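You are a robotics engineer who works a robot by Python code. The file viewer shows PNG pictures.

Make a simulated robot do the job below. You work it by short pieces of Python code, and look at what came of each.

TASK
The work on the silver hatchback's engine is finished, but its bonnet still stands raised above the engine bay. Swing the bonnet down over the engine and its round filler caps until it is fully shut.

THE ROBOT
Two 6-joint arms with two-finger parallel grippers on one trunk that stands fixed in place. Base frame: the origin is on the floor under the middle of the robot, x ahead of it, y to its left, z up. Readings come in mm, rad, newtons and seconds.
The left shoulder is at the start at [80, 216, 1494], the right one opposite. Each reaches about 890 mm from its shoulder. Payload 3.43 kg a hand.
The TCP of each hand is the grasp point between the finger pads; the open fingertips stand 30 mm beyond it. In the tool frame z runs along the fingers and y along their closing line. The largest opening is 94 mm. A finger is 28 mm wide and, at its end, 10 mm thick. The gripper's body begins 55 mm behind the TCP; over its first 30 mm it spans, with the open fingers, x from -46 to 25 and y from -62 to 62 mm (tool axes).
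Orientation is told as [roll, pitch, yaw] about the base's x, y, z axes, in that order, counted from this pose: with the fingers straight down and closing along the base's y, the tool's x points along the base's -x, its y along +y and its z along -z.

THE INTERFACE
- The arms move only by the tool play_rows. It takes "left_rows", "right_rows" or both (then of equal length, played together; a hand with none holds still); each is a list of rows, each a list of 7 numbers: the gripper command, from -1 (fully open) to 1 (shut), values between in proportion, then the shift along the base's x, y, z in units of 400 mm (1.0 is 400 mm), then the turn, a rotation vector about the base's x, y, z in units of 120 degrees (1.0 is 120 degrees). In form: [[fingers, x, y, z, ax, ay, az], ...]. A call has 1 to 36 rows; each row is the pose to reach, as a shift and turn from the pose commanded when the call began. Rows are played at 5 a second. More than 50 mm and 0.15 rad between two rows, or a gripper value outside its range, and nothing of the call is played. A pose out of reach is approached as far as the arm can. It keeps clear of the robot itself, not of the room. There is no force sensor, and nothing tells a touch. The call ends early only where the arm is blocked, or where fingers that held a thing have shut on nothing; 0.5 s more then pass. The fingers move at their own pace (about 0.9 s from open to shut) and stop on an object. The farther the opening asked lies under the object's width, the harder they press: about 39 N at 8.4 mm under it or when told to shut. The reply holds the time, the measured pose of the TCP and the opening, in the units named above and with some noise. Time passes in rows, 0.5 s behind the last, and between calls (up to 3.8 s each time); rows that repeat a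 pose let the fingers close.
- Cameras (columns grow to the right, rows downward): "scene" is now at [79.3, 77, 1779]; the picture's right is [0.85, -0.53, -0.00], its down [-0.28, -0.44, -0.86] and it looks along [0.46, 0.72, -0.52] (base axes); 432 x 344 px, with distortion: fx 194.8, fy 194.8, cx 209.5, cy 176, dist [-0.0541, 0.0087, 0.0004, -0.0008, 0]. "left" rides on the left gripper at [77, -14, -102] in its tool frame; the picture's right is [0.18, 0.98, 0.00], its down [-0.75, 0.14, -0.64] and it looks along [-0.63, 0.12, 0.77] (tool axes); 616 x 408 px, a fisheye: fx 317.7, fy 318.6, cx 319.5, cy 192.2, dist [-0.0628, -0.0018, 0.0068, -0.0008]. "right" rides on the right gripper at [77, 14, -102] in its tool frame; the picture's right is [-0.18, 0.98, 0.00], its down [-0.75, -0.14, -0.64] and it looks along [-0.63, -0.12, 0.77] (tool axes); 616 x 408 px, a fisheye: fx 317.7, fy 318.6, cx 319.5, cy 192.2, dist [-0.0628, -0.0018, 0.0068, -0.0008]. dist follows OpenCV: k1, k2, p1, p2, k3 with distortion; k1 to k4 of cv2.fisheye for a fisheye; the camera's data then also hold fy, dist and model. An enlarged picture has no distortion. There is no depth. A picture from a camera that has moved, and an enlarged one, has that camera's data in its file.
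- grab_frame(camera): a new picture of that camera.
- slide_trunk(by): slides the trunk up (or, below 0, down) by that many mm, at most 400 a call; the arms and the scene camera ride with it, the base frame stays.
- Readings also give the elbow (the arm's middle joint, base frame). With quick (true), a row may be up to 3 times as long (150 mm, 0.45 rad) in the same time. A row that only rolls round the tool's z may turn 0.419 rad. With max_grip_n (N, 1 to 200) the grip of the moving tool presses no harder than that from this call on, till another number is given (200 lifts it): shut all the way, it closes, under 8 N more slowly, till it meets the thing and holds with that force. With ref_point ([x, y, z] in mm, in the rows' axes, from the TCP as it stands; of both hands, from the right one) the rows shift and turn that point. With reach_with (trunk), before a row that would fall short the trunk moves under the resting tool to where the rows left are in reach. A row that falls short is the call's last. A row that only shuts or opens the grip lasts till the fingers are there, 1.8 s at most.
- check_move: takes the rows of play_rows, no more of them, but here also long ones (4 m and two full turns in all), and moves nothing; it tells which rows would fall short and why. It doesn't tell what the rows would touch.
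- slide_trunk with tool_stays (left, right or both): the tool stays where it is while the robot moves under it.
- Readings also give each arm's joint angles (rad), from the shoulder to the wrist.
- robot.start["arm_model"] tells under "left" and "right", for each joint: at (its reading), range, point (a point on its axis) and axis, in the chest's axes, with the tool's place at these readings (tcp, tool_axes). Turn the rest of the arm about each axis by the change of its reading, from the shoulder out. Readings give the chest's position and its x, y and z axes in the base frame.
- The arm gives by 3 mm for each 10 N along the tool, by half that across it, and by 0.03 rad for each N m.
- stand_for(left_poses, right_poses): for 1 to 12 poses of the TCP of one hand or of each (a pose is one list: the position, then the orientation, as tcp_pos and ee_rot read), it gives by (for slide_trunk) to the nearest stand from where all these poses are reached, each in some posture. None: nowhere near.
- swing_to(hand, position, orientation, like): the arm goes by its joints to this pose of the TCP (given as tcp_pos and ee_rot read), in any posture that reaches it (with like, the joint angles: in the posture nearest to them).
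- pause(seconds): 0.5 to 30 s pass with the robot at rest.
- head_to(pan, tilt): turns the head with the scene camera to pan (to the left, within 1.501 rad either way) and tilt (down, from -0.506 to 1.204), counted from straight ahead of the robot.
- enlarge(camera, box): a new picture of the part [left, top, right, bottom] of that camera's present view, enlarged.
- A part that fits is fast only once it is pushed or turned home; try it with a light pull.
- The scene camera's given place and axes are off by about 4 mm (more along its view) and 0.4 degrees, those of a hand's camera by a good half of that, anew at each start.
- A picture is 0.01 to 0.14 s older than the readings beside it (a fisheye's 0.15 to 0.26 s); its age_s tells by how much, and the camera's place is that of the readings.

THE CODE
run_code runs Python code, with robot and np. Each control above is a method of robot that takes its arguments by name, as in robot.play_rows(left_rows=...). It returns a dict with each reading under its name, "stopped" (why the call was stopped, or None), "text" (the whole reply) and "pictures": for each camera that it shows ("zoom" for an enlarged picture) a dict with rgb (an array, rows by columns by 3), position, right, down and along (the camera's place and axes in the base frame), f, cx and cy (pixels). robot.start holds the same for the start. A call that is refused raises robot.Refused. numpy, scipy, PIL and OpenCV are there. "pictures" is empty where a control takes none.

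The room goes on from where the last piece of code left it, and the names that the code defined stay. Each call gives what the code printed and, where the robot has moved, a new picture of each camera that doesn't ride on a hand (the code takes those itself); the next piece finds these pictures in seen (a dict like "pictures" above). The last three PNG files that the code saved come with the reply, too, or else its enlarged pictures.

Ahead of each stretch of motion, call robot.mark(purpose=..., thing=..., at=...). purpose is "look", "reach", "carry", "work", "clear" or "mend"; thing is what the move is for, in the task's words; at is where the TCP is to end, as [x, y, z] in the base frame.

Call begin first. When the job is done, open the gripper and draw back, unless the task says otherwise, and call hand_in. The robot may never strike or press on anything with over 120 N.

Request:
begin()

```text
The code runs in /workdir/runs/start0.
time_s: 0.0
left_tcp_pos: [683.3, 214.5, 1170.8]
left_ee_rot: [0.002, -0.001, -0.001]
left_width: 94.2
left_joint angles: [0.0, 0.848, 0.0, 1.136, 0.0, -1.984, -0.002]
left_elbow: [377.6, 217.9, 1281.2]
right_tcp_pos: [682.4, -214.7, 1161.8]
right_ee_rot: [-0.001, 0.0, -0.001]
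right_width: 94.0
right_joint angles: [0.0, 0.841, 0.0, 1.124, 0.0, -1.965, 0.0]
right_elbow: [373.6, -214.8, 1280.5]
trunk travel left (down, up): [-825.0, 15.0]
chest position: [-0.2, 0.7, 1494.3]
chest axes: [[1.0, 0.0, -0.0003], [0.0, 1.0, 0.0], [0.0003, 0.0, 1.0]]
head pan, tilt: [1.007, 0.541]
at 0 s; pictures: scene
```

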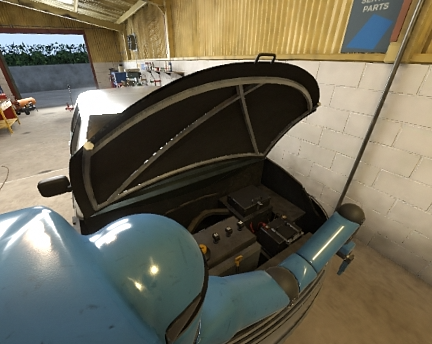

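```python
from PIL import Image
import json
s=robot.start
print(s.keys())
print(s['text'])
print(json.dumps(s['arm_model'],default=lambda o:np.array(o).tolist()))
p=s['pictures']['scene']
print({k:v for k,v in p.items() if k!='rgb'})
def save(p,name,scale=2):
    im=Image.fromarray(np.asarray(p['rgb']).astype('uint8'))
    if scale!=1: im=im.resize((int(im.width*scale),int(im.height*scale)),Image.LANCZOS)
    im.save(name)
save(p,'scene0.png',3)
P={}
P['scene0']=p
for c in ['left','right']:
    r=robot.grab_frame(camera=c)
    q=r['pictures'][c]
    P[c+'0']=q
    print({k:v for k,v in q.items() if k!='rgb'})
    save(q,c+'0.png',2)
```

```text
dict_keys(['stopped', 'text', 'time_s', 'left_tcp_pos', 'left_ee_rot', 'left_width', 'left_joint angles', 'left_elbow', 'right_tcp_pos', 'right_ee_rot', 'right_width', 'right_joint angles', 'right_elbow', 'trunk travel left (down, up)', 'chest position', 'chest axes', 'head pan, tilt', 'pictures', 'arm_model'])
time_s: 0.0
left_tcp_pos: [683.3, 214.5, 1170.8]
left_ee_rot: [0.002, -0.001, -0.001]
left_width: 94.2
left_joint angles: [0.0, 0.848, 0.0, 1.136, 0.0, -1.984, -0.002]
left_elbow: [377.6, 217.9, 1281.2]
right_tcp_pos: [682.4, -214.7, 1161.8]
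right_ee_rot: [-0.001, 0.0, -0.001]
right_width: 94.0
right_joint angles: [0.0, 0.841, 0.0, 1.124, 0.0, -1.965, 0.0]
right_elbow: [373.6, -214.8, 1280.5]
trunk travel left (down, up): [-825.0, 15.0]
chest position: [-0.2, 0.7, 1494.3]
chest axes: [[1.0, 0.0, -0.0003], [0.0, 1.0, 0.0], [0.0003, 0.0, 1.0]]
head pan, tilt: [1.007, 0.541]
{"left": {"at": [0.0, 0.84893, 0.0, 1.13621, -0.00052, -1.98496, -0.00122], "range": [[-1.8675, 1.8675], [-1.15192, 2.16421], [0.0, 0.0], [0.03491, 2.56563], [-2.86234, 2.86234], [-2.00713, 2.00713], [-3.00197, 3.00197]], "point": [[79.4, 215.6, 102.1], [79.5, 215.6, 0.2], [161.1, 215.6, -71.6], [376.0, 215.6, -211.4], [484.0, 215.6, -204.3], [681.6, 215.6, -117.3], [681.6, 215.7, -187.3]], "axis": [[-0.0003, 0.0, 1.0], [0.0, -1.0, 0.0], [0.0, 0.0, 0.0], [0.0, -1.0, 0.0], [-0.9153, 0.0, -0.4028], [0.0002, -1.0, -0.0005], [-0.0004, -0.0005, 1.0]], "slides": [false, false, false, false, false, false, false], "tcp": [681.7, 215.7, -322.3], "tool_axes": [[-1.0, 0.0011, -0.0004], [0.0011, 1.0, 0.0005], [0.0004, 0.0005, -1.0]]}, "right": {"at": [0.0, 0.84142, 0.0, 1.12417, -0.00017, -1.96542, -0.00017], "range": [[-1.8675, 1.8675], [-1.15192, 2.16421], [0.0, 0.0], [0.03491, 2.56563], [-2.86234, 2.86234], [-2.00713, 2.00713], [-3.00197, 3.00197]], "point": [[79.4, -215.6, 102.1], [79.5, -215.6, 0.2], [160.6, -215.6, -72.2], [374.4, -215.6, -213.6], [482.5, -215.6, -208.6], [681.8, -215.6, -125.5], [681.8, -215.6, -195.5]], "axis": [[0.0003, 0.0, -1.0], [0.0, -1.0, 0.0], [0.0, 0.0, 0.0], [0.0, -1.0, 0.0], [0.9229, 0.0, 0.3849], [0.0, -1.0, 0.0001], [0.0004, -0.0001, -1.0]], "slides": [false, false, false, false, false, false, false], "tcp": [681.9, -215.6, -330.5], "tool_axes": [[-1.0, -0.0001, -0.0004], [-0.0001, 1.0, -0.0001], [0.0004, -0.0001, -1.0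]]}}
{'position': array([  79.3,   77. , 1779. ]), 'right': array([ 8.451e-01, -5.345e-01, -3.000e-04]), 'down': array([-0.2758, -0.4356, -0.8569]), 'along': array([ 0.4579,  0.7243, -0.5155]), 'f': 194.8, 'cx': 209.5, 'cy': 176.0, 'fy': 194.8, 'dist': array([-0.0541,  0.0087,  0.0004, -0.0008,  0.    ]), 'model': 'radial', 'age_s': 0.104}
{'position': array([ 606.2,  201.6, 1271.8]), 'right': array([-1.834e-01,  9.830e-01,  1.000e-04]), 'down': array([0.7533, 0.1405, 0.6425]), 'along': array([ 0.6316,  0.1179, -0.7663]), 'f': 317.7, 'cx': 319.5, 'cy': 192.2, 'fy': 318.6, 'dist': array([-0.0628, -0.0018,  0.0068, -0.0008]), 'model': 'fisheye', 'age_s': 0.191}
{'position': array([ 607.8, -200.5, 1264.8]), 'right': array([1.849e-01, 9.827e-01, 8.000e-04]), 'down': array([ 0.7528, -0.1421,  0.6427]), 'along': array([ 0.6318, -0.1182, -0.766 ]), 'f': 317.7, 'cx': 319.5, 'cy': 192.2, 'fy': 318.6, 'dist': array([-0.0628, -0.0018,  0.0068, -0.0008]), 'model': 'fisheye', 'age_s': 0.237}
at 0 s; pictures: scene0.png, left0.png, right0.png
```

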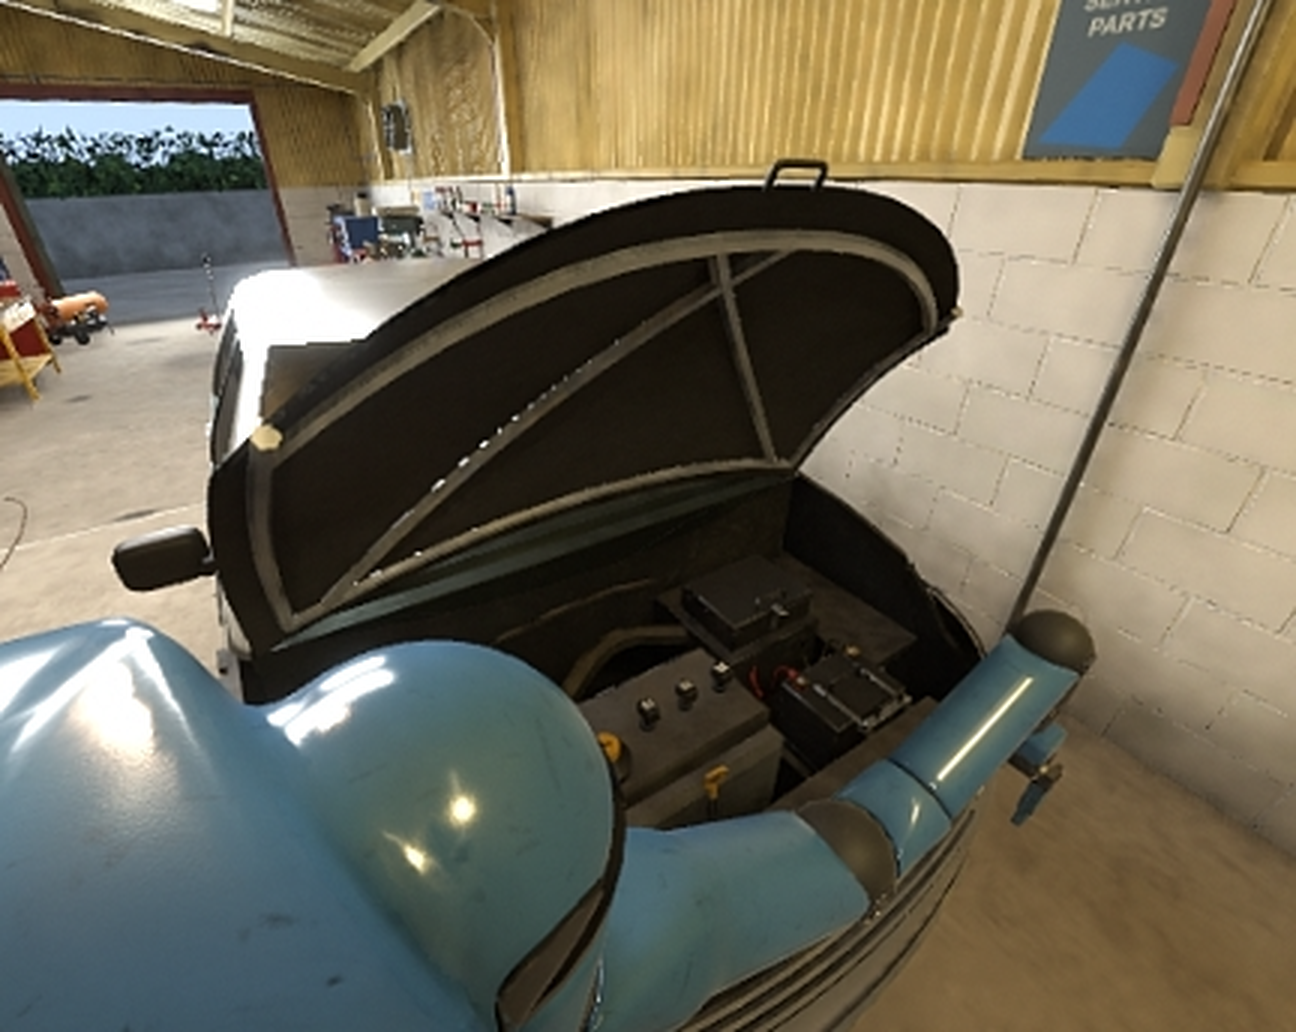

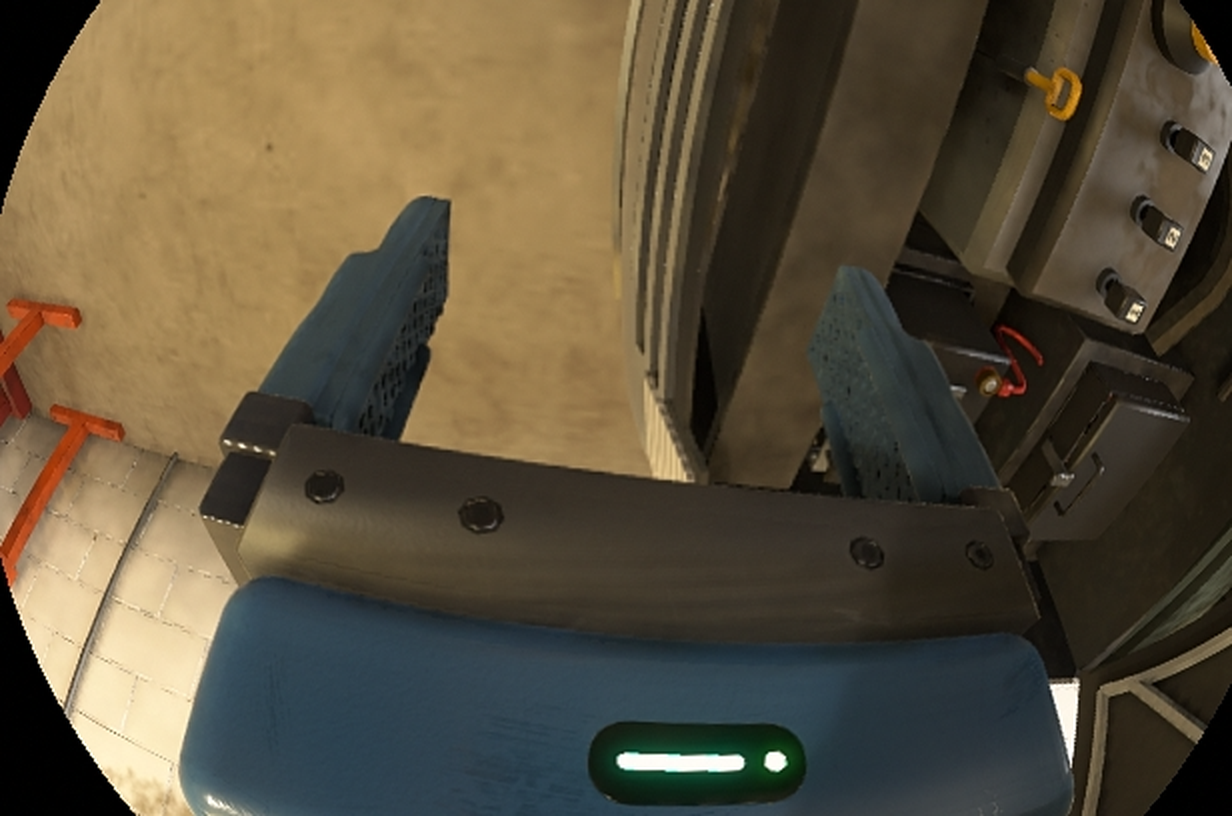

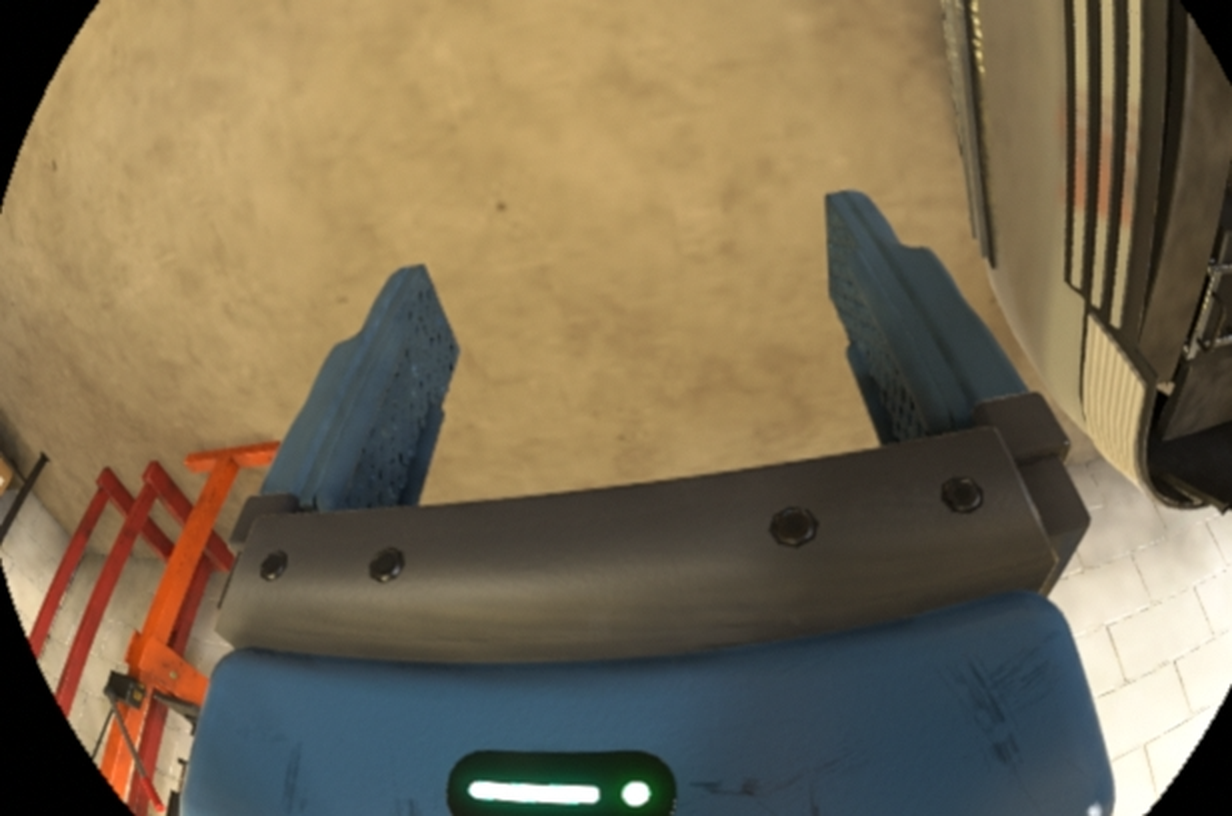

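```python
def zoom(cam,box,name,scale=1):
    r=robot.enlarge(camera=cam,box=box)
    q=r['pictures']['zoom']
    P[name]=q
    print(name,q['rgb'].shape,{k:v for k,v in q.items() if k!='rgb'})
    save(q,name+'.png',scale)
    return q
zoom('scene',[230,35,302,92],'z_handle',2)
zoom('scene',[200,80,350,200],'z_right',2)
zoom('scene',[50,120,200,240],'z_left',2)
```

```text
z_handle (343, 432, 3) {'position': array([  79.3,   77. , 1779. ]), 'right': array([ 8.451e-01, -5.345e-01, -3.000e-04]), 'down': array([-0.2758, -0.4356, -0.8569]), 'along': array([ 0.4579,  0.7243, -0.5155]), 'f': 1079.4, 'cx': -108.8, 'cy': 813.9, 'age_s': 0.104}
z_right (343, 432, 3) {'position': array([  79.3,   77. , 1779. ]), 'right': array([ 8.451e-01, -5.345e-01, -3.000e-04]), 'down': array([-0.2758, -0.4356, -0.8569]), 'along': array([ 0.4579,  0.7243, -0.5155]), 'f': 535.4, 'cx': 27.7, 'cy': 275.1, 'age_s': 0.104}
z_left (343, 432, 3) {'position': array([  79.3,   77. , 1779. ]), 'right': array([ 8.451e-01, -5.345e-01, -3.000e-04]), 'down': array([-0.2758, -0.4356, -0.8569]), 'along': array([ 0.4579,  0.7243, -0.5155]), 'f': 536.2, 'cx': 456.8, 'cy': 160.1, 'age_s': 0.104}
at 0 s; pictures: z_handle.png, z_right.png, z_left.png
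```

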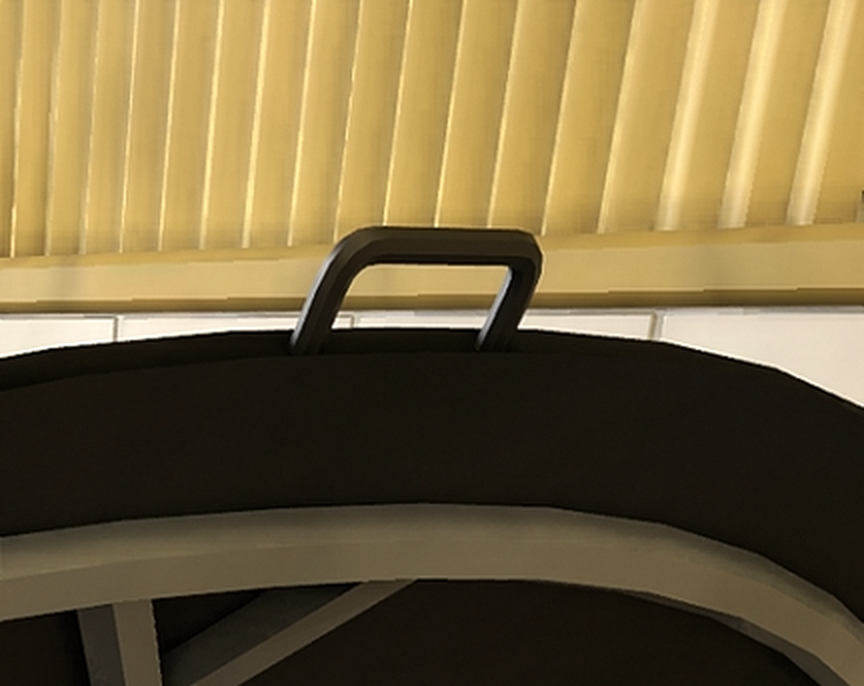

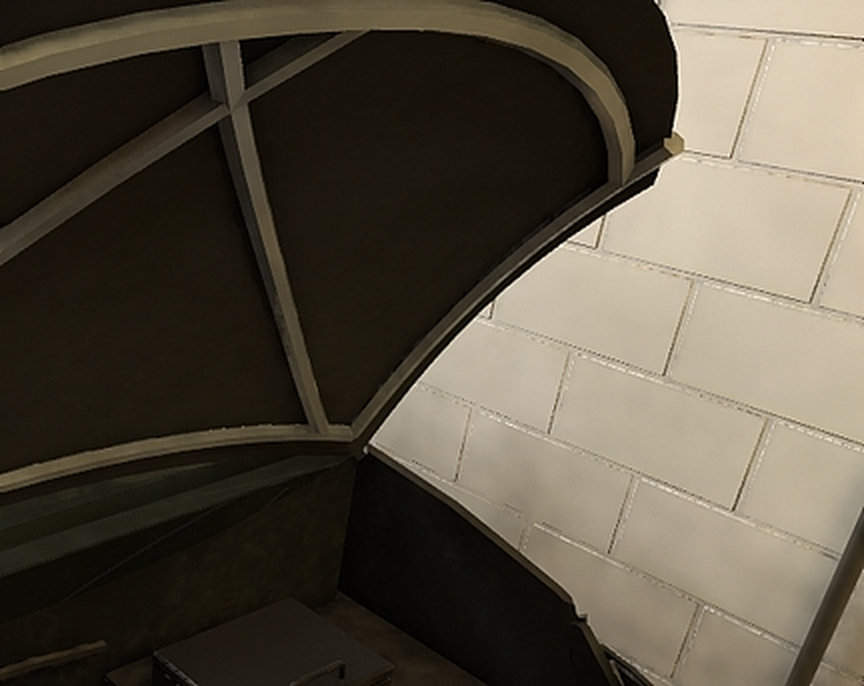

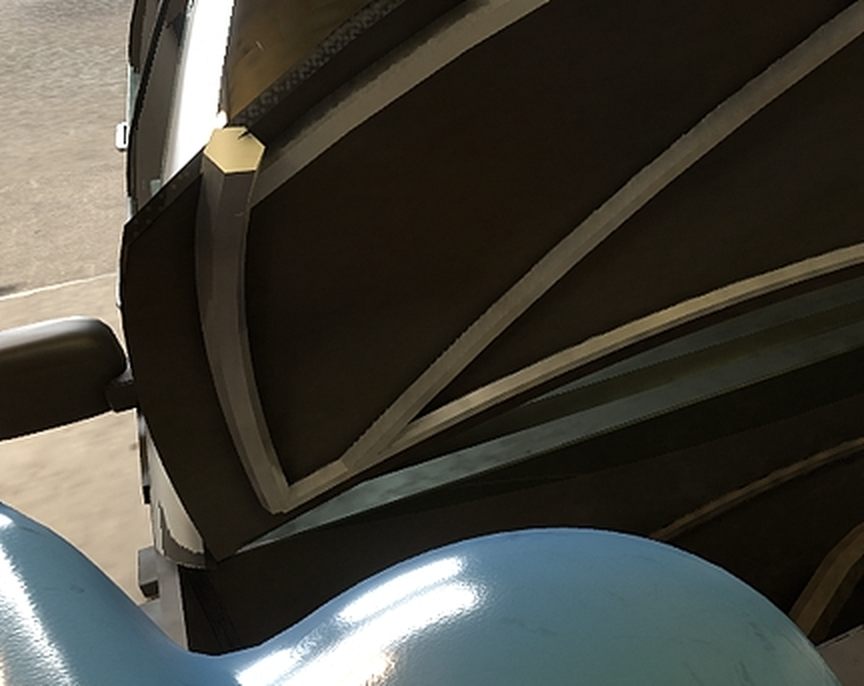

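```python
zoom('scene',[185,175,315,280],'z_bay',3)
zoom('left',[480,0,616,200],'zl_bay',2)
zoom('left',[500,280,616,408],'zl_hinge',2)
```

```text
z_bay (343, 432, 3) {'position': array([  79.3,   77. , 1779. ]), 'right': array([ 8.451e-01, -5.345e-01, -3.000e-04]), 'down': array([-0.2758, -0.4356, -0.8569]), 'along': array([ 0.4579,  0.7243, -0.5155]), 'f': 617.8, 'cx': 82.6, 'cy': 3.1, 'age_s': 0.104}
zl_bay (616, 616, 3) {'position': array([ 606.2,  201.6, 1271.8]), 'right': array([-1.834e-01,  9.830e-01,  1.000e-04]), 'down': array([0.7533, 0.1405, 0.6425]), 'along': array([ 0.6316,  0.1179, -0.7663]), 'f': 281.9, 'cx': 11.2, 'cy': 604.5, 'age_s': 0.191}
zl_hinge (616, 616, 3) {'position': array([ 606.2,  201.6, 1271.8]), 'right': array([-1.834e-01,  9.830e-01,  1.000e-04]), 'down': array([0.7533, 0.1405, 0.6425]), 'along': array([ 0.6316,  0.1179, -0.7663]), 'f': 339.6, 'cx': -112.5, 'cy': -112.5, 'age_s': 0.191}
at 0 s; pictures: z_bay.png, zl_bay.png, zl_hinge.png
```

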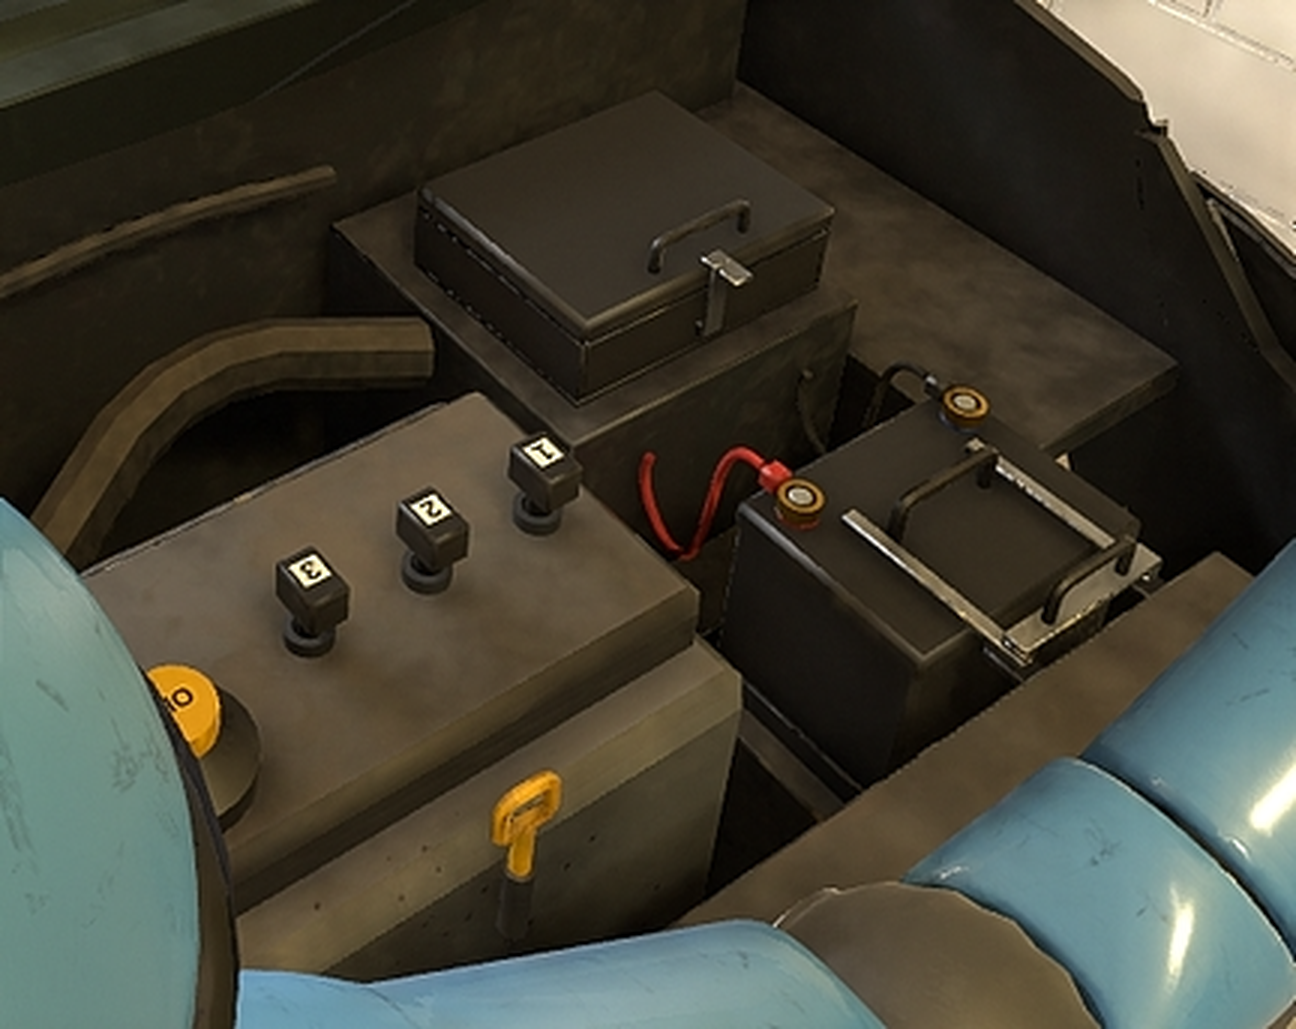

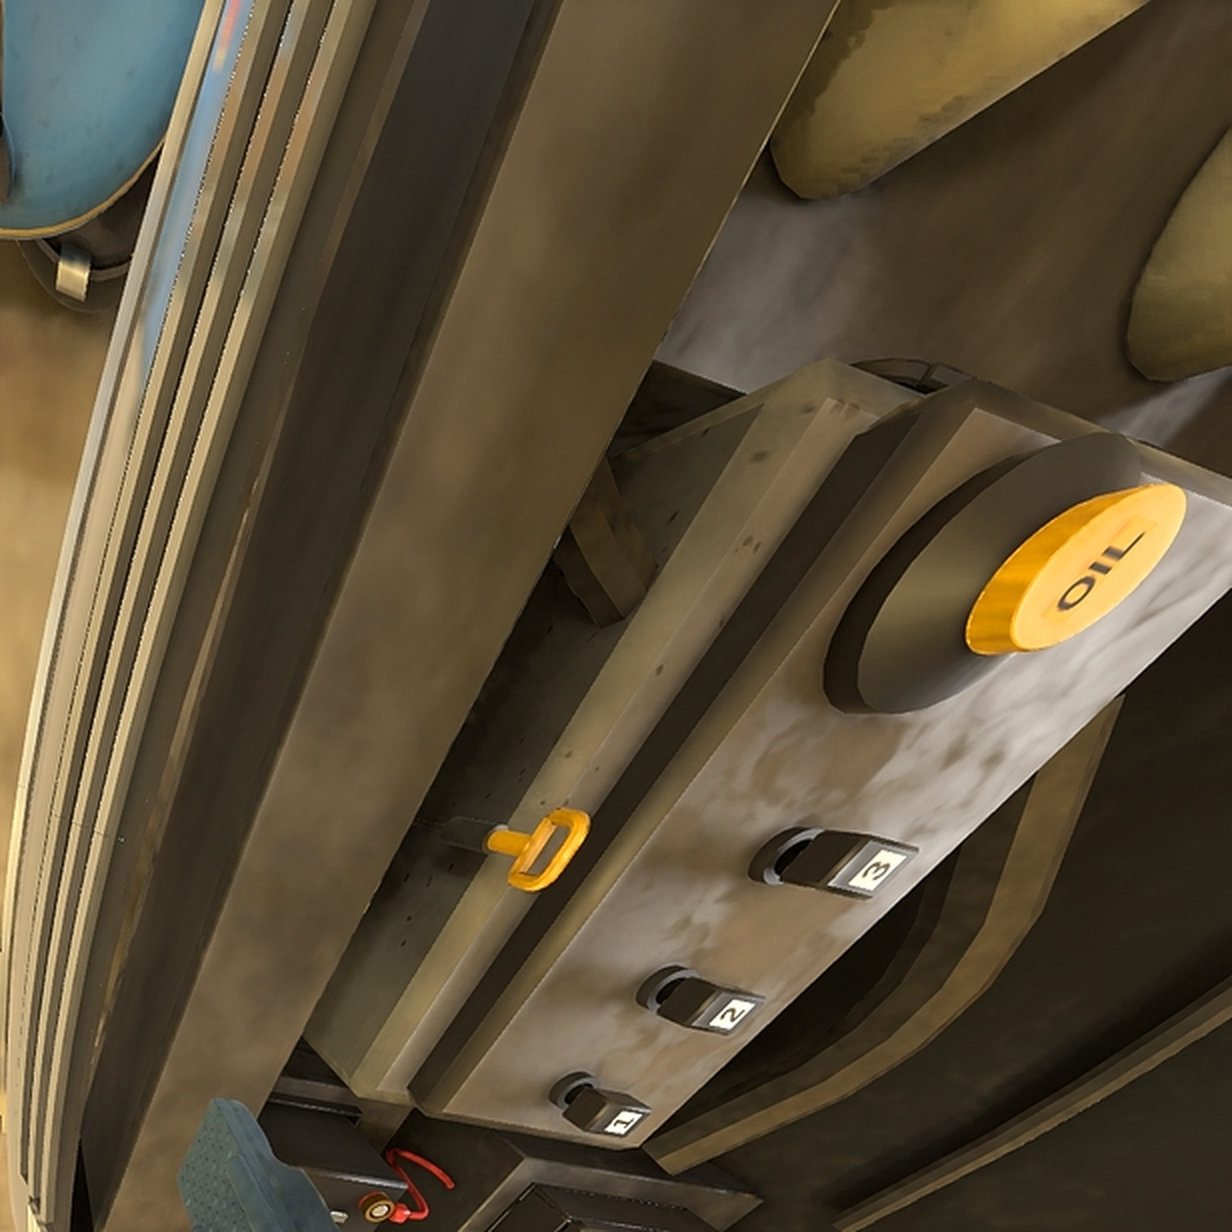

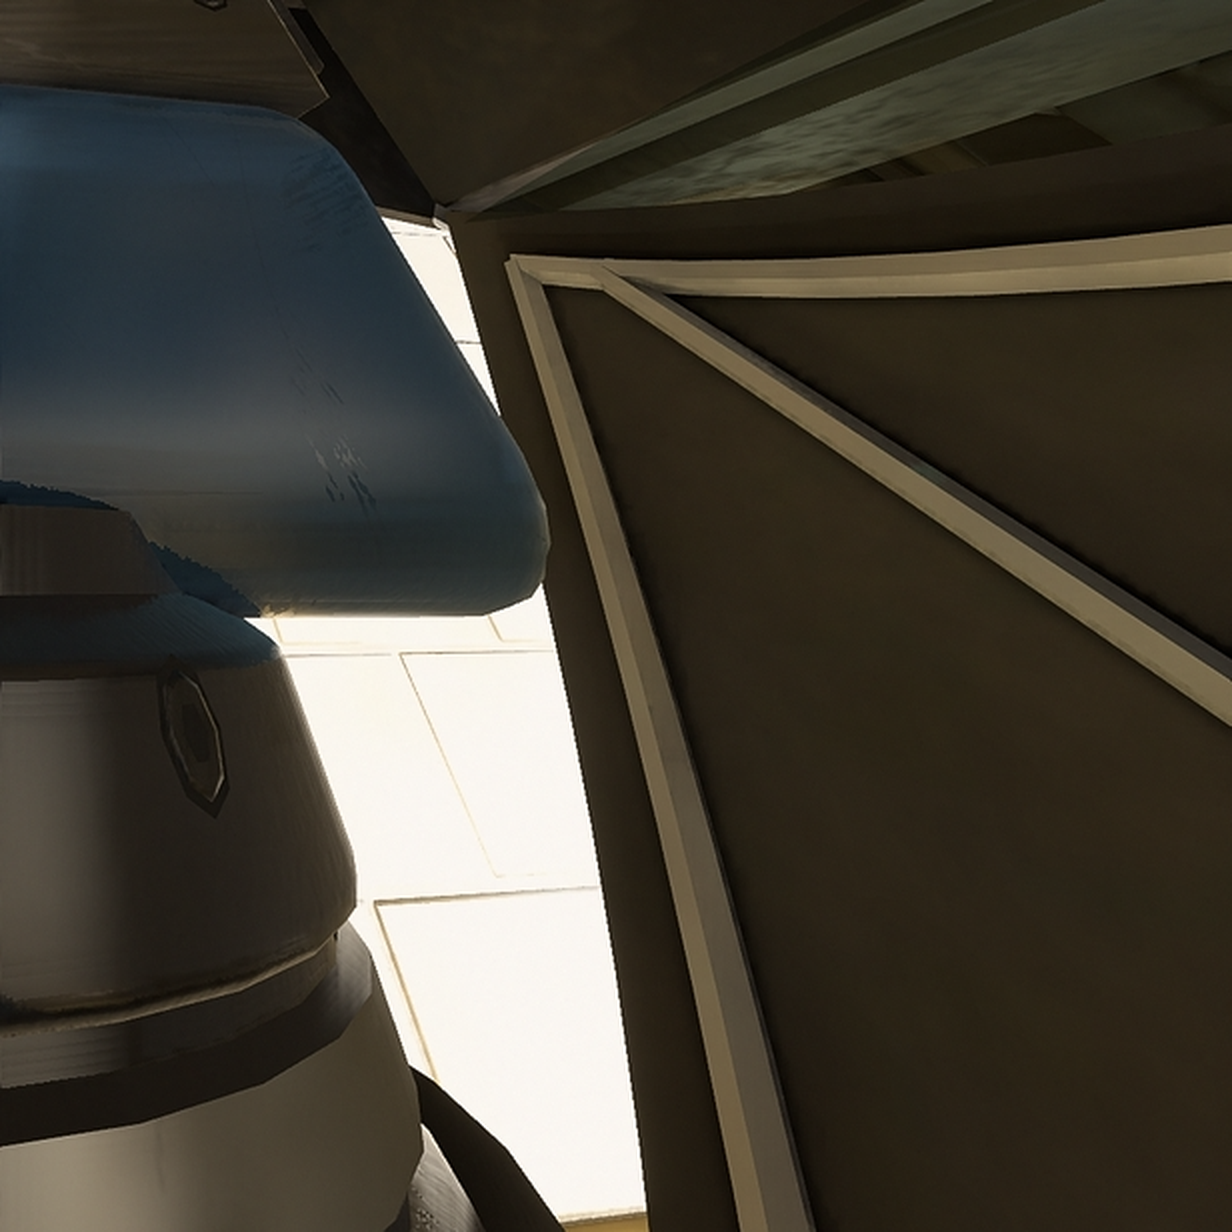

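```python
import cv2
np.set_printoptions(precision=3,suppress=True)
def ray(p,u,v,s=1):
    if isinstance(p,str): p=P[p]
    u=(u+0.5)/s-0.5; v=(v+0.5)/s-0.5
    K=np.array([[p['f'],0,p['cx']],[0,p.get('fy',p['f']),p['cy']],[0,0,1.]])
    pt=np.array([[[u,v]]],float)
    m=p.get('model')
    if m=='fisheye': x,y=cv2.fisheye.undistortPoints(pt,K,np.array(p['dist'],float))[0,0]
    elif m=='radial': x,y=cv2.undistortPoints(pt,K,np.array(p['dist'],float))[0,0]
    else: x,y=(u-K[0,2])/K[0,0],(v-K[1,2])/K[1,1]
    d=x*np.array(p['right'])+y*np.array(p['down'])+np.array(p['along'])
    return np.array(p['position'],float),d/np.linalg.norm(d)
def proj(p,X,s=1):
    if isinstance(p,str): p=P[p]
    X=np.atleast_2d(X)-np.array(p['position'])
    Rm=np.array([p['right'],p['down'],p['along']])
    c=X@Rm.T
    m=p.get('model')
    fy=p.get('fy',p['f'])
    if m=='fisheye':
        r=np.hypot(c[:,0],c[:,1]); th=np.arctan2(r,c[:,2]); k=p['dist']
        td=th*(1+k[0]*th**2+k[1]*th**4+k[2]*th**6+k[3]*th**8)
        x=c[:,0]/r*td; y=c[:,1]/r*td
    else:
        x=c[:,0]/c[:,2]; y=c[:,1]/c[:,2]
        if m=='radial':
            k1,k2,p1,p2,k3=p['dist']; r2=x*x+y*y; f=1+k1*r2+k2*r2**2+k3*r2**3
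            x,y=x*f+2*p1*x*y+p2*(r2+2*x*x), y*f+p1*(r2+2*y*y)+2*p2*x*y
    return (np.stack([x*p['f']+p['cx'],y*fy+p['cy']],1)+0.5)*s-0.5
def tri(*rays):
    A=np.zeros((3,3));b=np.zeros(3)
    for o,d in rays:
        M=np.eye(3)-np.outer(d,d);A+=M;b+=M@o
    X=np.linalg.solve(A,b)
    return X,[round(float(np.linalg.norm(np.cross(X-o,d))),1) for o,d in rays]
for n,a,b in [('1',(541,451),(622,1121)),('2',(429,509),(733,1014)),('3',(309,571),(878,870)),('bat+',(800,495),(378,1209)),('dip',(527,803),(548,850)),('O',(181,697),(1077,594)),('hose',(334,175),(838,1226)),('shelf',(333,225),(762,1200)),('cover',(697,587),(440,1113))]:
    print(n,tri(ray('z_bay',*a,3),ray('zl_bay',*b,2)))
for n,a,b in [('frame inner corner',(352,426),(546,287)),('frame outer',(355,441),(510,258)),('bonnet corner',(362,457),(447,215)),('diag foot',(320,432),(603,275))]:
    print(n,tri(ray('z_right',*a,2),ray('zl_hinge',*b,2)))
# symmetric pairs
pairs={'inner':(('z_right',352,426),('z_left',289,485)),'tip':(('z_right',675,144),('z_left',234,150)),'corner':(('z_right',362,457),('z_left',219,563)),'diag':(('z_right',320,432),('z_left',352,466)),'fc':(('z_right',655,183),('z_left',125,227))}
ns=[]
for k,(a,b) in pairs.items():
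    o,d1=ray(*a,2);o,d2=ray(*b,2)
    n=np.cross(d1,d2);n/=np.linalg.norm(n);ns.append(n);print(k,d1,d2,n)
print(np.linalg.svd(np.array(ns))[2][-1])
print(ray('z_handle',445,245,2))
```

```text
1 (array([768.868, 781.241, 832.732]), [1.6, 1.6])
2 (array([667.891, 778.448, 835.774]), [0.4, 0.4])
3 (array([568.331, 776.804, 836.529]), [0.1, 0.1])
bat+ (array([953.746, 696.894, 759.546]), [2.9, 2.9])
dip (array([598.852, 585.95 , 795.258]), [1.6, 1.6])
O (array([447.439, 737.131, 835.411]), [0.3, 0.3])
hose (array([ 847.543, 1154.175,  812.559]), [2.5, 2.5])
shelf (array([ 872.447, 1187.189,  727.295]), [1.0, 1.0])
cover (array([811.875, 660.88 , 783.187]), [1.2, 1.2])
frame inner corner (array([1300.322, 1137.062, 1075.567]), [1.9, 1.9])
frame outer (array([1315.64 , 1138.639, 1045.678]), [1.0, 1.0])
bonnet corner (array([1382.685, 1176.881,  983.339]), [1.9, 1.9])
diag foot (array([1248.81 , 1151.015, 1074.564]), [1.3, 1.3])
inner [ 0.693  0.601 -0.398] [-0.066  0.83  -0.554] [-0.003  0.555  0.832]
tip [ 0.865  0.478 -0.156] [-0.029  0.948 -0.317] [-0.004  0.317  0.948]
corner [ 0.693  0.584 -0.422] [-0.125  0.802 -0.584] [-0.004  0.589  0.808]
diag [ 0.673  0.619 -0.406] [-0.02   0.831 -0.555] [-0.009  0.555  0.832]
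fc [ 0.857  0.481 -0.185] [-0.112  0.929 -0.354] [0.002 0.356 0.934]
[ 1.     0.014 -0.004]
(array([  79.3,   77. , 1779. ]), array([0.729, 0.684, 0.027]))
at 0 s; pictures: none, as the robot has not moved
```

```python
for yaw in [0,0.01,0.02,0.03]:
    e=np.array([np.cos(yaw),np.sin(yaw),0])
    XR=np.array([1300.3,1137.1,1075.6])
    XL,err=tri((XR,e),ray('z_left',289,485,2))
    mid=(XR+XL)/2; c0=mid@e
    print('yaw',yaw,XL,err,mid)
    def refl(o,d): return o-2*(o@e-c0)*e, d-2*(d@e)*e
    pr=dict(pairs); pr['handle corners']=(('z_handle',528,246),('z_handle',355,246)); pr['handle feet']=(('z_handle',495,350),('z_handle',306,353))
    pr['diagtop']=(('z_right',335,33),('z_right',222,42))
    for k,(a,b) in pr.items():
        X,er=tri(ray(*a,2),refl(*ray(*b,2)))
        print('  ',k,X,er,'half',X@e-c0)
    for k,a in [('cross',('z_right',232,103)),('handle',('z_handle',445,246))]:
        o,d=ray(*a,2);t=(c0-o@e)/(d@e);print('  ',k,o+t*d)
zoom('scene',[200,240,340,344],'z_front',3)
zoom('left',[290,0,470,250],'zl_front',2)
zoom('right',[450,0,616,260],'zr_front',2)
```

```text
yaw 0 [  -4.744 1136.197 1074.247] [1.6, 1.6] [ 647.778 1136.649 1074.924]
   inner [1300.107 1133.999 1076.036] [1.9, 1.9] half 652.3290406871813
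   tip [1235.464  714.988 1567.796] [2.1, 2.1] half 587.6859391505479
   corner [1388.328 1178.138  979.669] [2.8, 2.8] half 740.5493868537185
   diag [1241.423 1142.614 1073.436] [5.1, 5.1] half 593.6445595043367
   fc [1299.114  761.265 1516.833] [1.3, 1.3] half 651.3361043621073
   handle corners [ 683.785  611.383 1800.06 ] [0.5, 0.5] half 36.00711184231409
   handle feet [ 688.07   622.149 1773.232] [0.2, 0.2] half 40.29147705758885
   diagtop [ 699.9    685.398 1701.377] [0.2, 0.2] half 52.12181451415631
   cross [ 647.778  730.35  1653.457]
   handle [ 647.778  610.875 1800.048]
yaw 0.01 [  -4.016 1125.162 1077.258] [2.0, 2.0] [ 648.142 1131.131 1076.429]
   inner [1300.146 1136.05  1079.018] [1.7, 1.7] half 652.019955139353
   tip [1244.359  720.496 1567.951] [0.3, 0.3] half 592.0806583404842
   corner [1386.495 1179.177  984.294] [1.5, 1.5] half 738.796366406845
   diag [1241.86  1144.875 1075.894] [1.8, 1.8] half 593.8258006603041
   fc [1306.347  766.146 1517.459] [3.6, 3.6] half 654.5221513325218
   handle corners [ 690.033  616.906 1800.264] [0.5, 0.5] half 36.746218563406956
   handle feet [ 694.282  627.711 1773.178] [0.2, 0.2] half 41.10289498887482
   diagtop [ 705.592  690.986 1700.731] [0.1, 0.1] half 53.04572222479612
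   cross [ 652.1    735.318 1652.503]
   handle [ 653.293  616.054 1800.252]
yaw 0.02 [  -3.248 1114.136 1080.268] [5.6, 5.6] [ 648.526 1125.618 1077.934]
   inner [1300.094 1138.013 1082.054] [5.3, 5.3] half 651.6858814163177
   tip [1253.066  725.909 1568.167] [1.6, 1.6] half 596.4257265334311
   corner [1384.618 1180.145  988.944] [5.9, 5.9] half 737.0351932928031
   diag [1242.191 1147.036 1078.42 ] [1.5, 1.5] half 593.9741690953185
   fc [1313.413  770.937 1518.143] [6.0, 6.0] half 657.6606577994958
   handle corners [ 696.095  622.266 1800.46 ] [0.6, 0.6] half 37.492893662073925
   handle feet [ 700.308  633.108 1773.125] [0.2, 0.2] half 41.922158643371404
   diagtop [ 711.097  696.392 1700.112] [0.0, 0.0] half 53.97456793945764
   cross [ 656.238  740.073 1651.589]
   handle [ 658.619  621.055 1800.449]
yaw 0.03 [  -2.441 1103.12  1083.276] [9.2, 9.2] [ 648.93  1120.11  1079.438]
   inner [1299.961 1139.901 1085.135] [9.0, 9.0] half 651.3324539855505
   tip [1261.598  731.234 1568.44 ] [3.6, 3.6] half 600.7286796041296
   corner [1382.705 1181.055  993.612] [10.2, 10.2] half 735.2732056515913
   diag [1242.422 1149.108 1081.007] [4.8, 4.8] half 594.0947662426186
   fc [1320.323  775.647 1518.882] [8.4, 8.4] half 660.7592309210268
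   handle corners [ 701.978  627.469 1800.65 ] [0.6, 0.6] half 38.24797847764842
   handle feet [ 706.156  638.345 1773.075] [0.2, 0.2] half 42.75018816681995
   diagtop [ 716.422  701.622 1699.517] [0.0, 0.0] half 54.909329099233446
   cross [ 660.198  744.623 1650.715]
   handle [ 663.761  625.884 1800.64 ]
z_front (343, 432, 3) {'position': array([  79.3,   77. , 1779. ]), 'right': array([ 0.845, -0.534, -0.   ]), 'down': array([-0.276, -0.436, -0.857]), 'along': array([ 0.458,  0.724, -0.515]), 'f': 566.9, 'cx': 28.3, 'cy': -181.4, 'age_s': 0.104}
zl_front (616, 616, 3) {'position': array([ 606.2,  201.6, 1271.8]), 'right': array([-0.183,  0.983,  0.   ]), 'down': array([0.753, 0.141, 0.642]), 'along': array([ 0.632,  0.118, -0.766]), 'f': 610.1, 'cx': 148.1, 'cy': 492.1, 'age_s': 0.191}
zr_front (616, 616, 3) {'position': array([ 607.8, -200.5, 1264.8]), 'right': array([0.185, 0.983, 0.001]), 'down': array([ 0.753, -0.142,  0.643]), 'along': array([ 0.632, -0.118, -0.766]), 'f': 245.9, 'cx': 88.6, 'cy': 527.1, 'age_s': 0.237}
at 0 s; pictures: z_front.png, zl_front.png, zr_front.png
```

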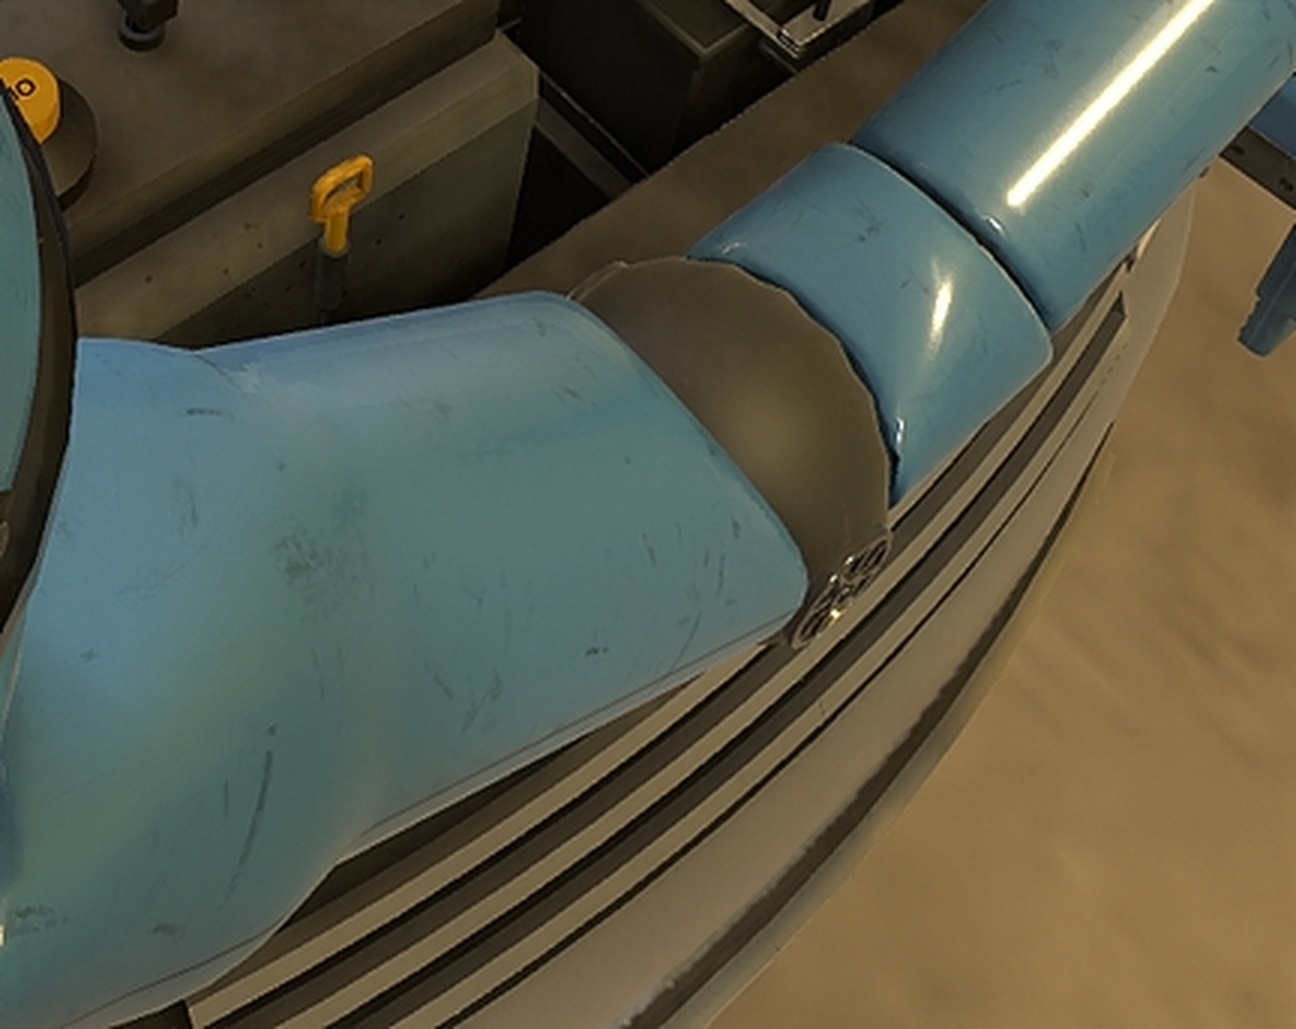

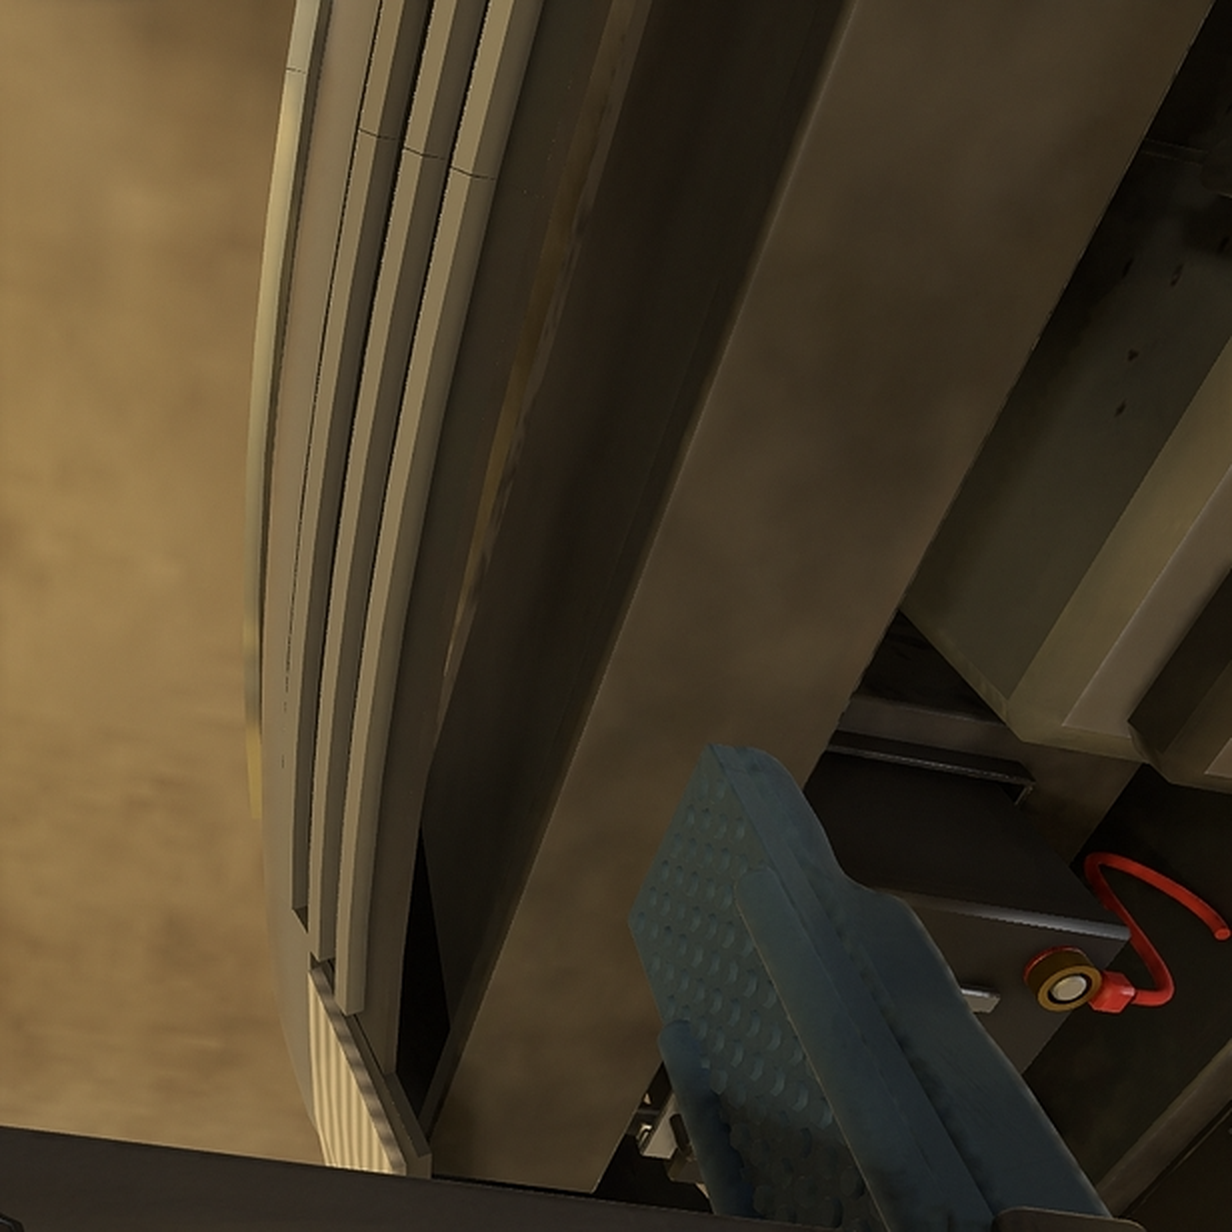

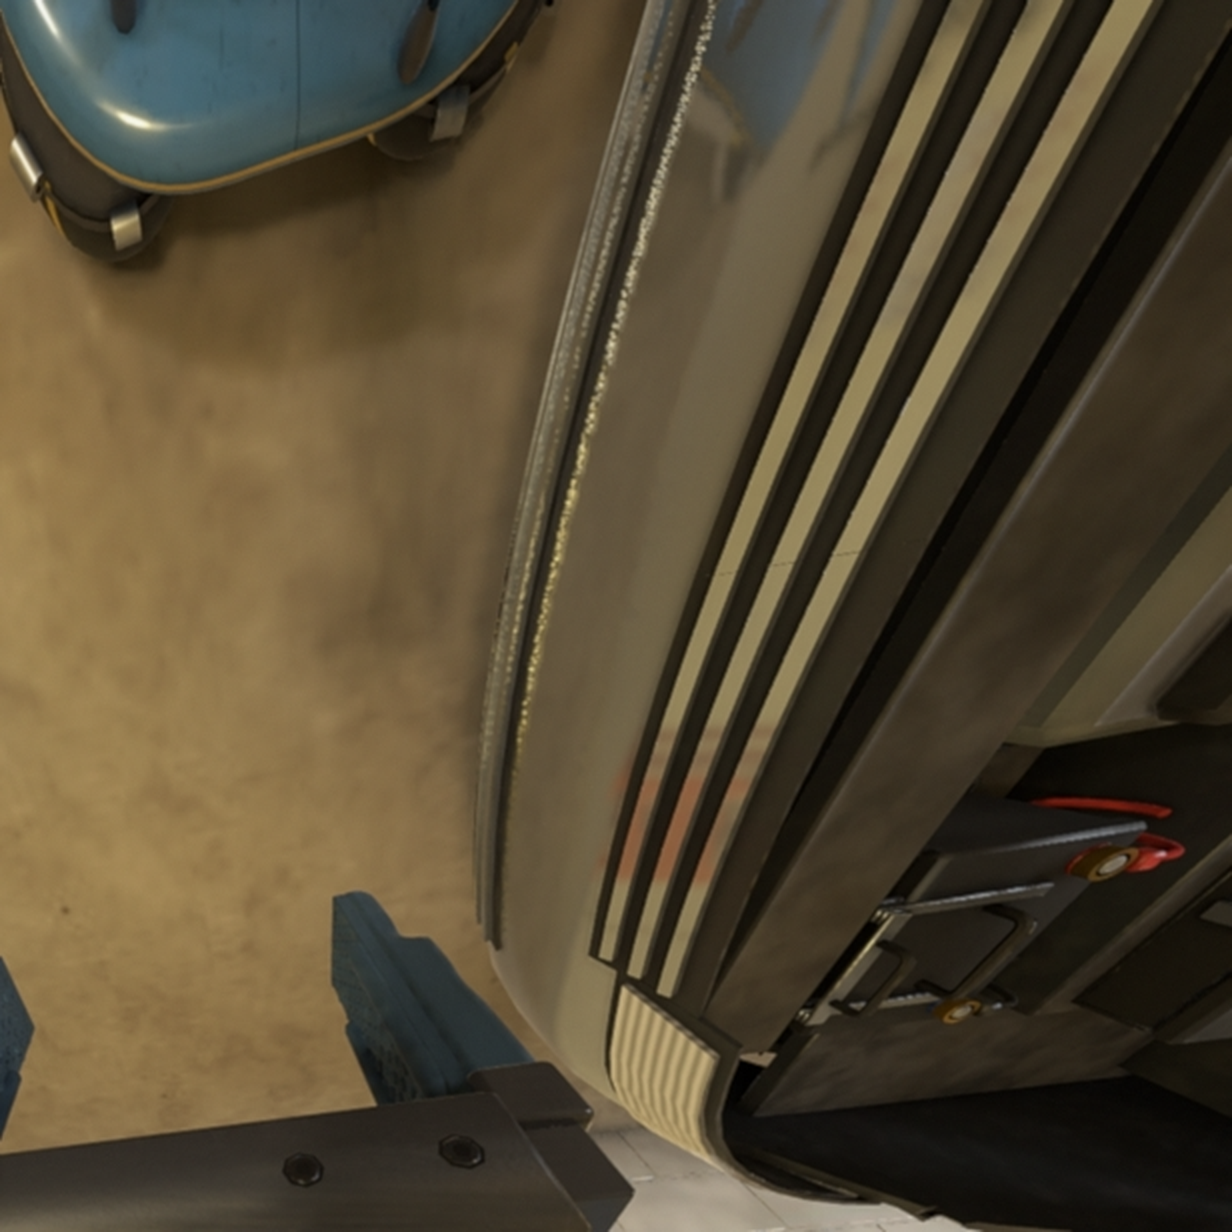

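```python
for n,a,b in [('slat top front',(451,169),(830,556)),('slat top rear',(487,177),(859,552)),('slat2 front',(403,148),(768,566)),('slat3',(360,130),(712,576)),('bat+',(1068,986),(1113,862)),('lamp corner',(318,962),(626,984)),('slat end',(350,1012),(668,996)),('top corner',(398,1072),(706,1018))]:
    print(n,tri(ray('zl_front',*a,2),ray('zr_front',*b,2)))
print(tri(ray('zl_front',360,130,2),ray('z_front',823,712,3)))
# brighten
def bright(name,s=2,g=0.5,out=None):
    a=(255*(P[name]['rgb']/255.)**g).astype('uint8')
    im=Image.fromarray(a);im=im.resize((im.width*s,im.height*s),Image.LANCZOS);im.save(out or name+'_b.png')
zoom('left',[320,20,420,100],'zl_seam',2)
zoom('right',[530,0,616,80],'zr_seam',2)
zoom('scene',[255,140,335,225],'z_fender',3)
bright('zl_seam');bright('zr_seam');bright('z_fender',3)
```

```text
slat top front (array([648.836, 263.78 , 770.141]), [1.3, 1.3])
slat top rear (array([648.958, 275.536, 777.351]), [0.5, 0.5])
slat2 front (array([648.546, 248.771, 740.491]), [1.3, 1.3])
slat3 (array([648.805, 234.19 , 709.127]), [1.1, 1.1])
bat+ (array([949.053, 693.298, 762.324]), [0.7, 0.7])
lamp corner (array([1034.606,  293.557,  732.544]), [2.1, 2.1])
slat end (array([1029.501,  309.908,  775.391]), [0.4, 0.4])
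top corner (array([1046.938,  338.932,  800.903]), [1.9, 1.9])
(array([648.487, 233.58 , 726.198]), [0.4, 0.4])
zl_seam (616, 616, 3) {'position': array([ 606.2,  201.6, 1271.8]), 'right': array([-0.183,  0.983,  0.   ]), 'down': array([0.753, 0.141, 0.642]), 'along': array([ 0.632,  0.118, -0.766]), 'f': 1635.5, 'cx': -3.1, 'cy': 1081.3, 'age_s': 0.191}
zr_seam (616, 616, 3) {'position': array([ 607.8, -200.5, 1264.8]), 'right': array([0.185, 0.983, 0.001]), 'down': array([ 0.753, -0.142,  0.643]), 'along': array([ 0.632, -0.118, -0.766]), 'f': 366.5, 'cx': -170.2, 'cy': 785.8, 'age_s': 0.237}
z_fender (343, 432, 3) {'position': array([  79.3,   77. , 1779. ]), 'right': array([ 0.845, -0.534, -0.   ]), 'down': array([-0.276, -0.436, -0.857]), 'along': array([ 0.458,  0.724, -0.515]), 'f': 766.7, 'cx': -127.5, 'cy': 145.2, 'age_s': 0.104}
at 0 s; pictures: zl_seam_b.png, zr_seam_b.png, z_fender_b.png
```

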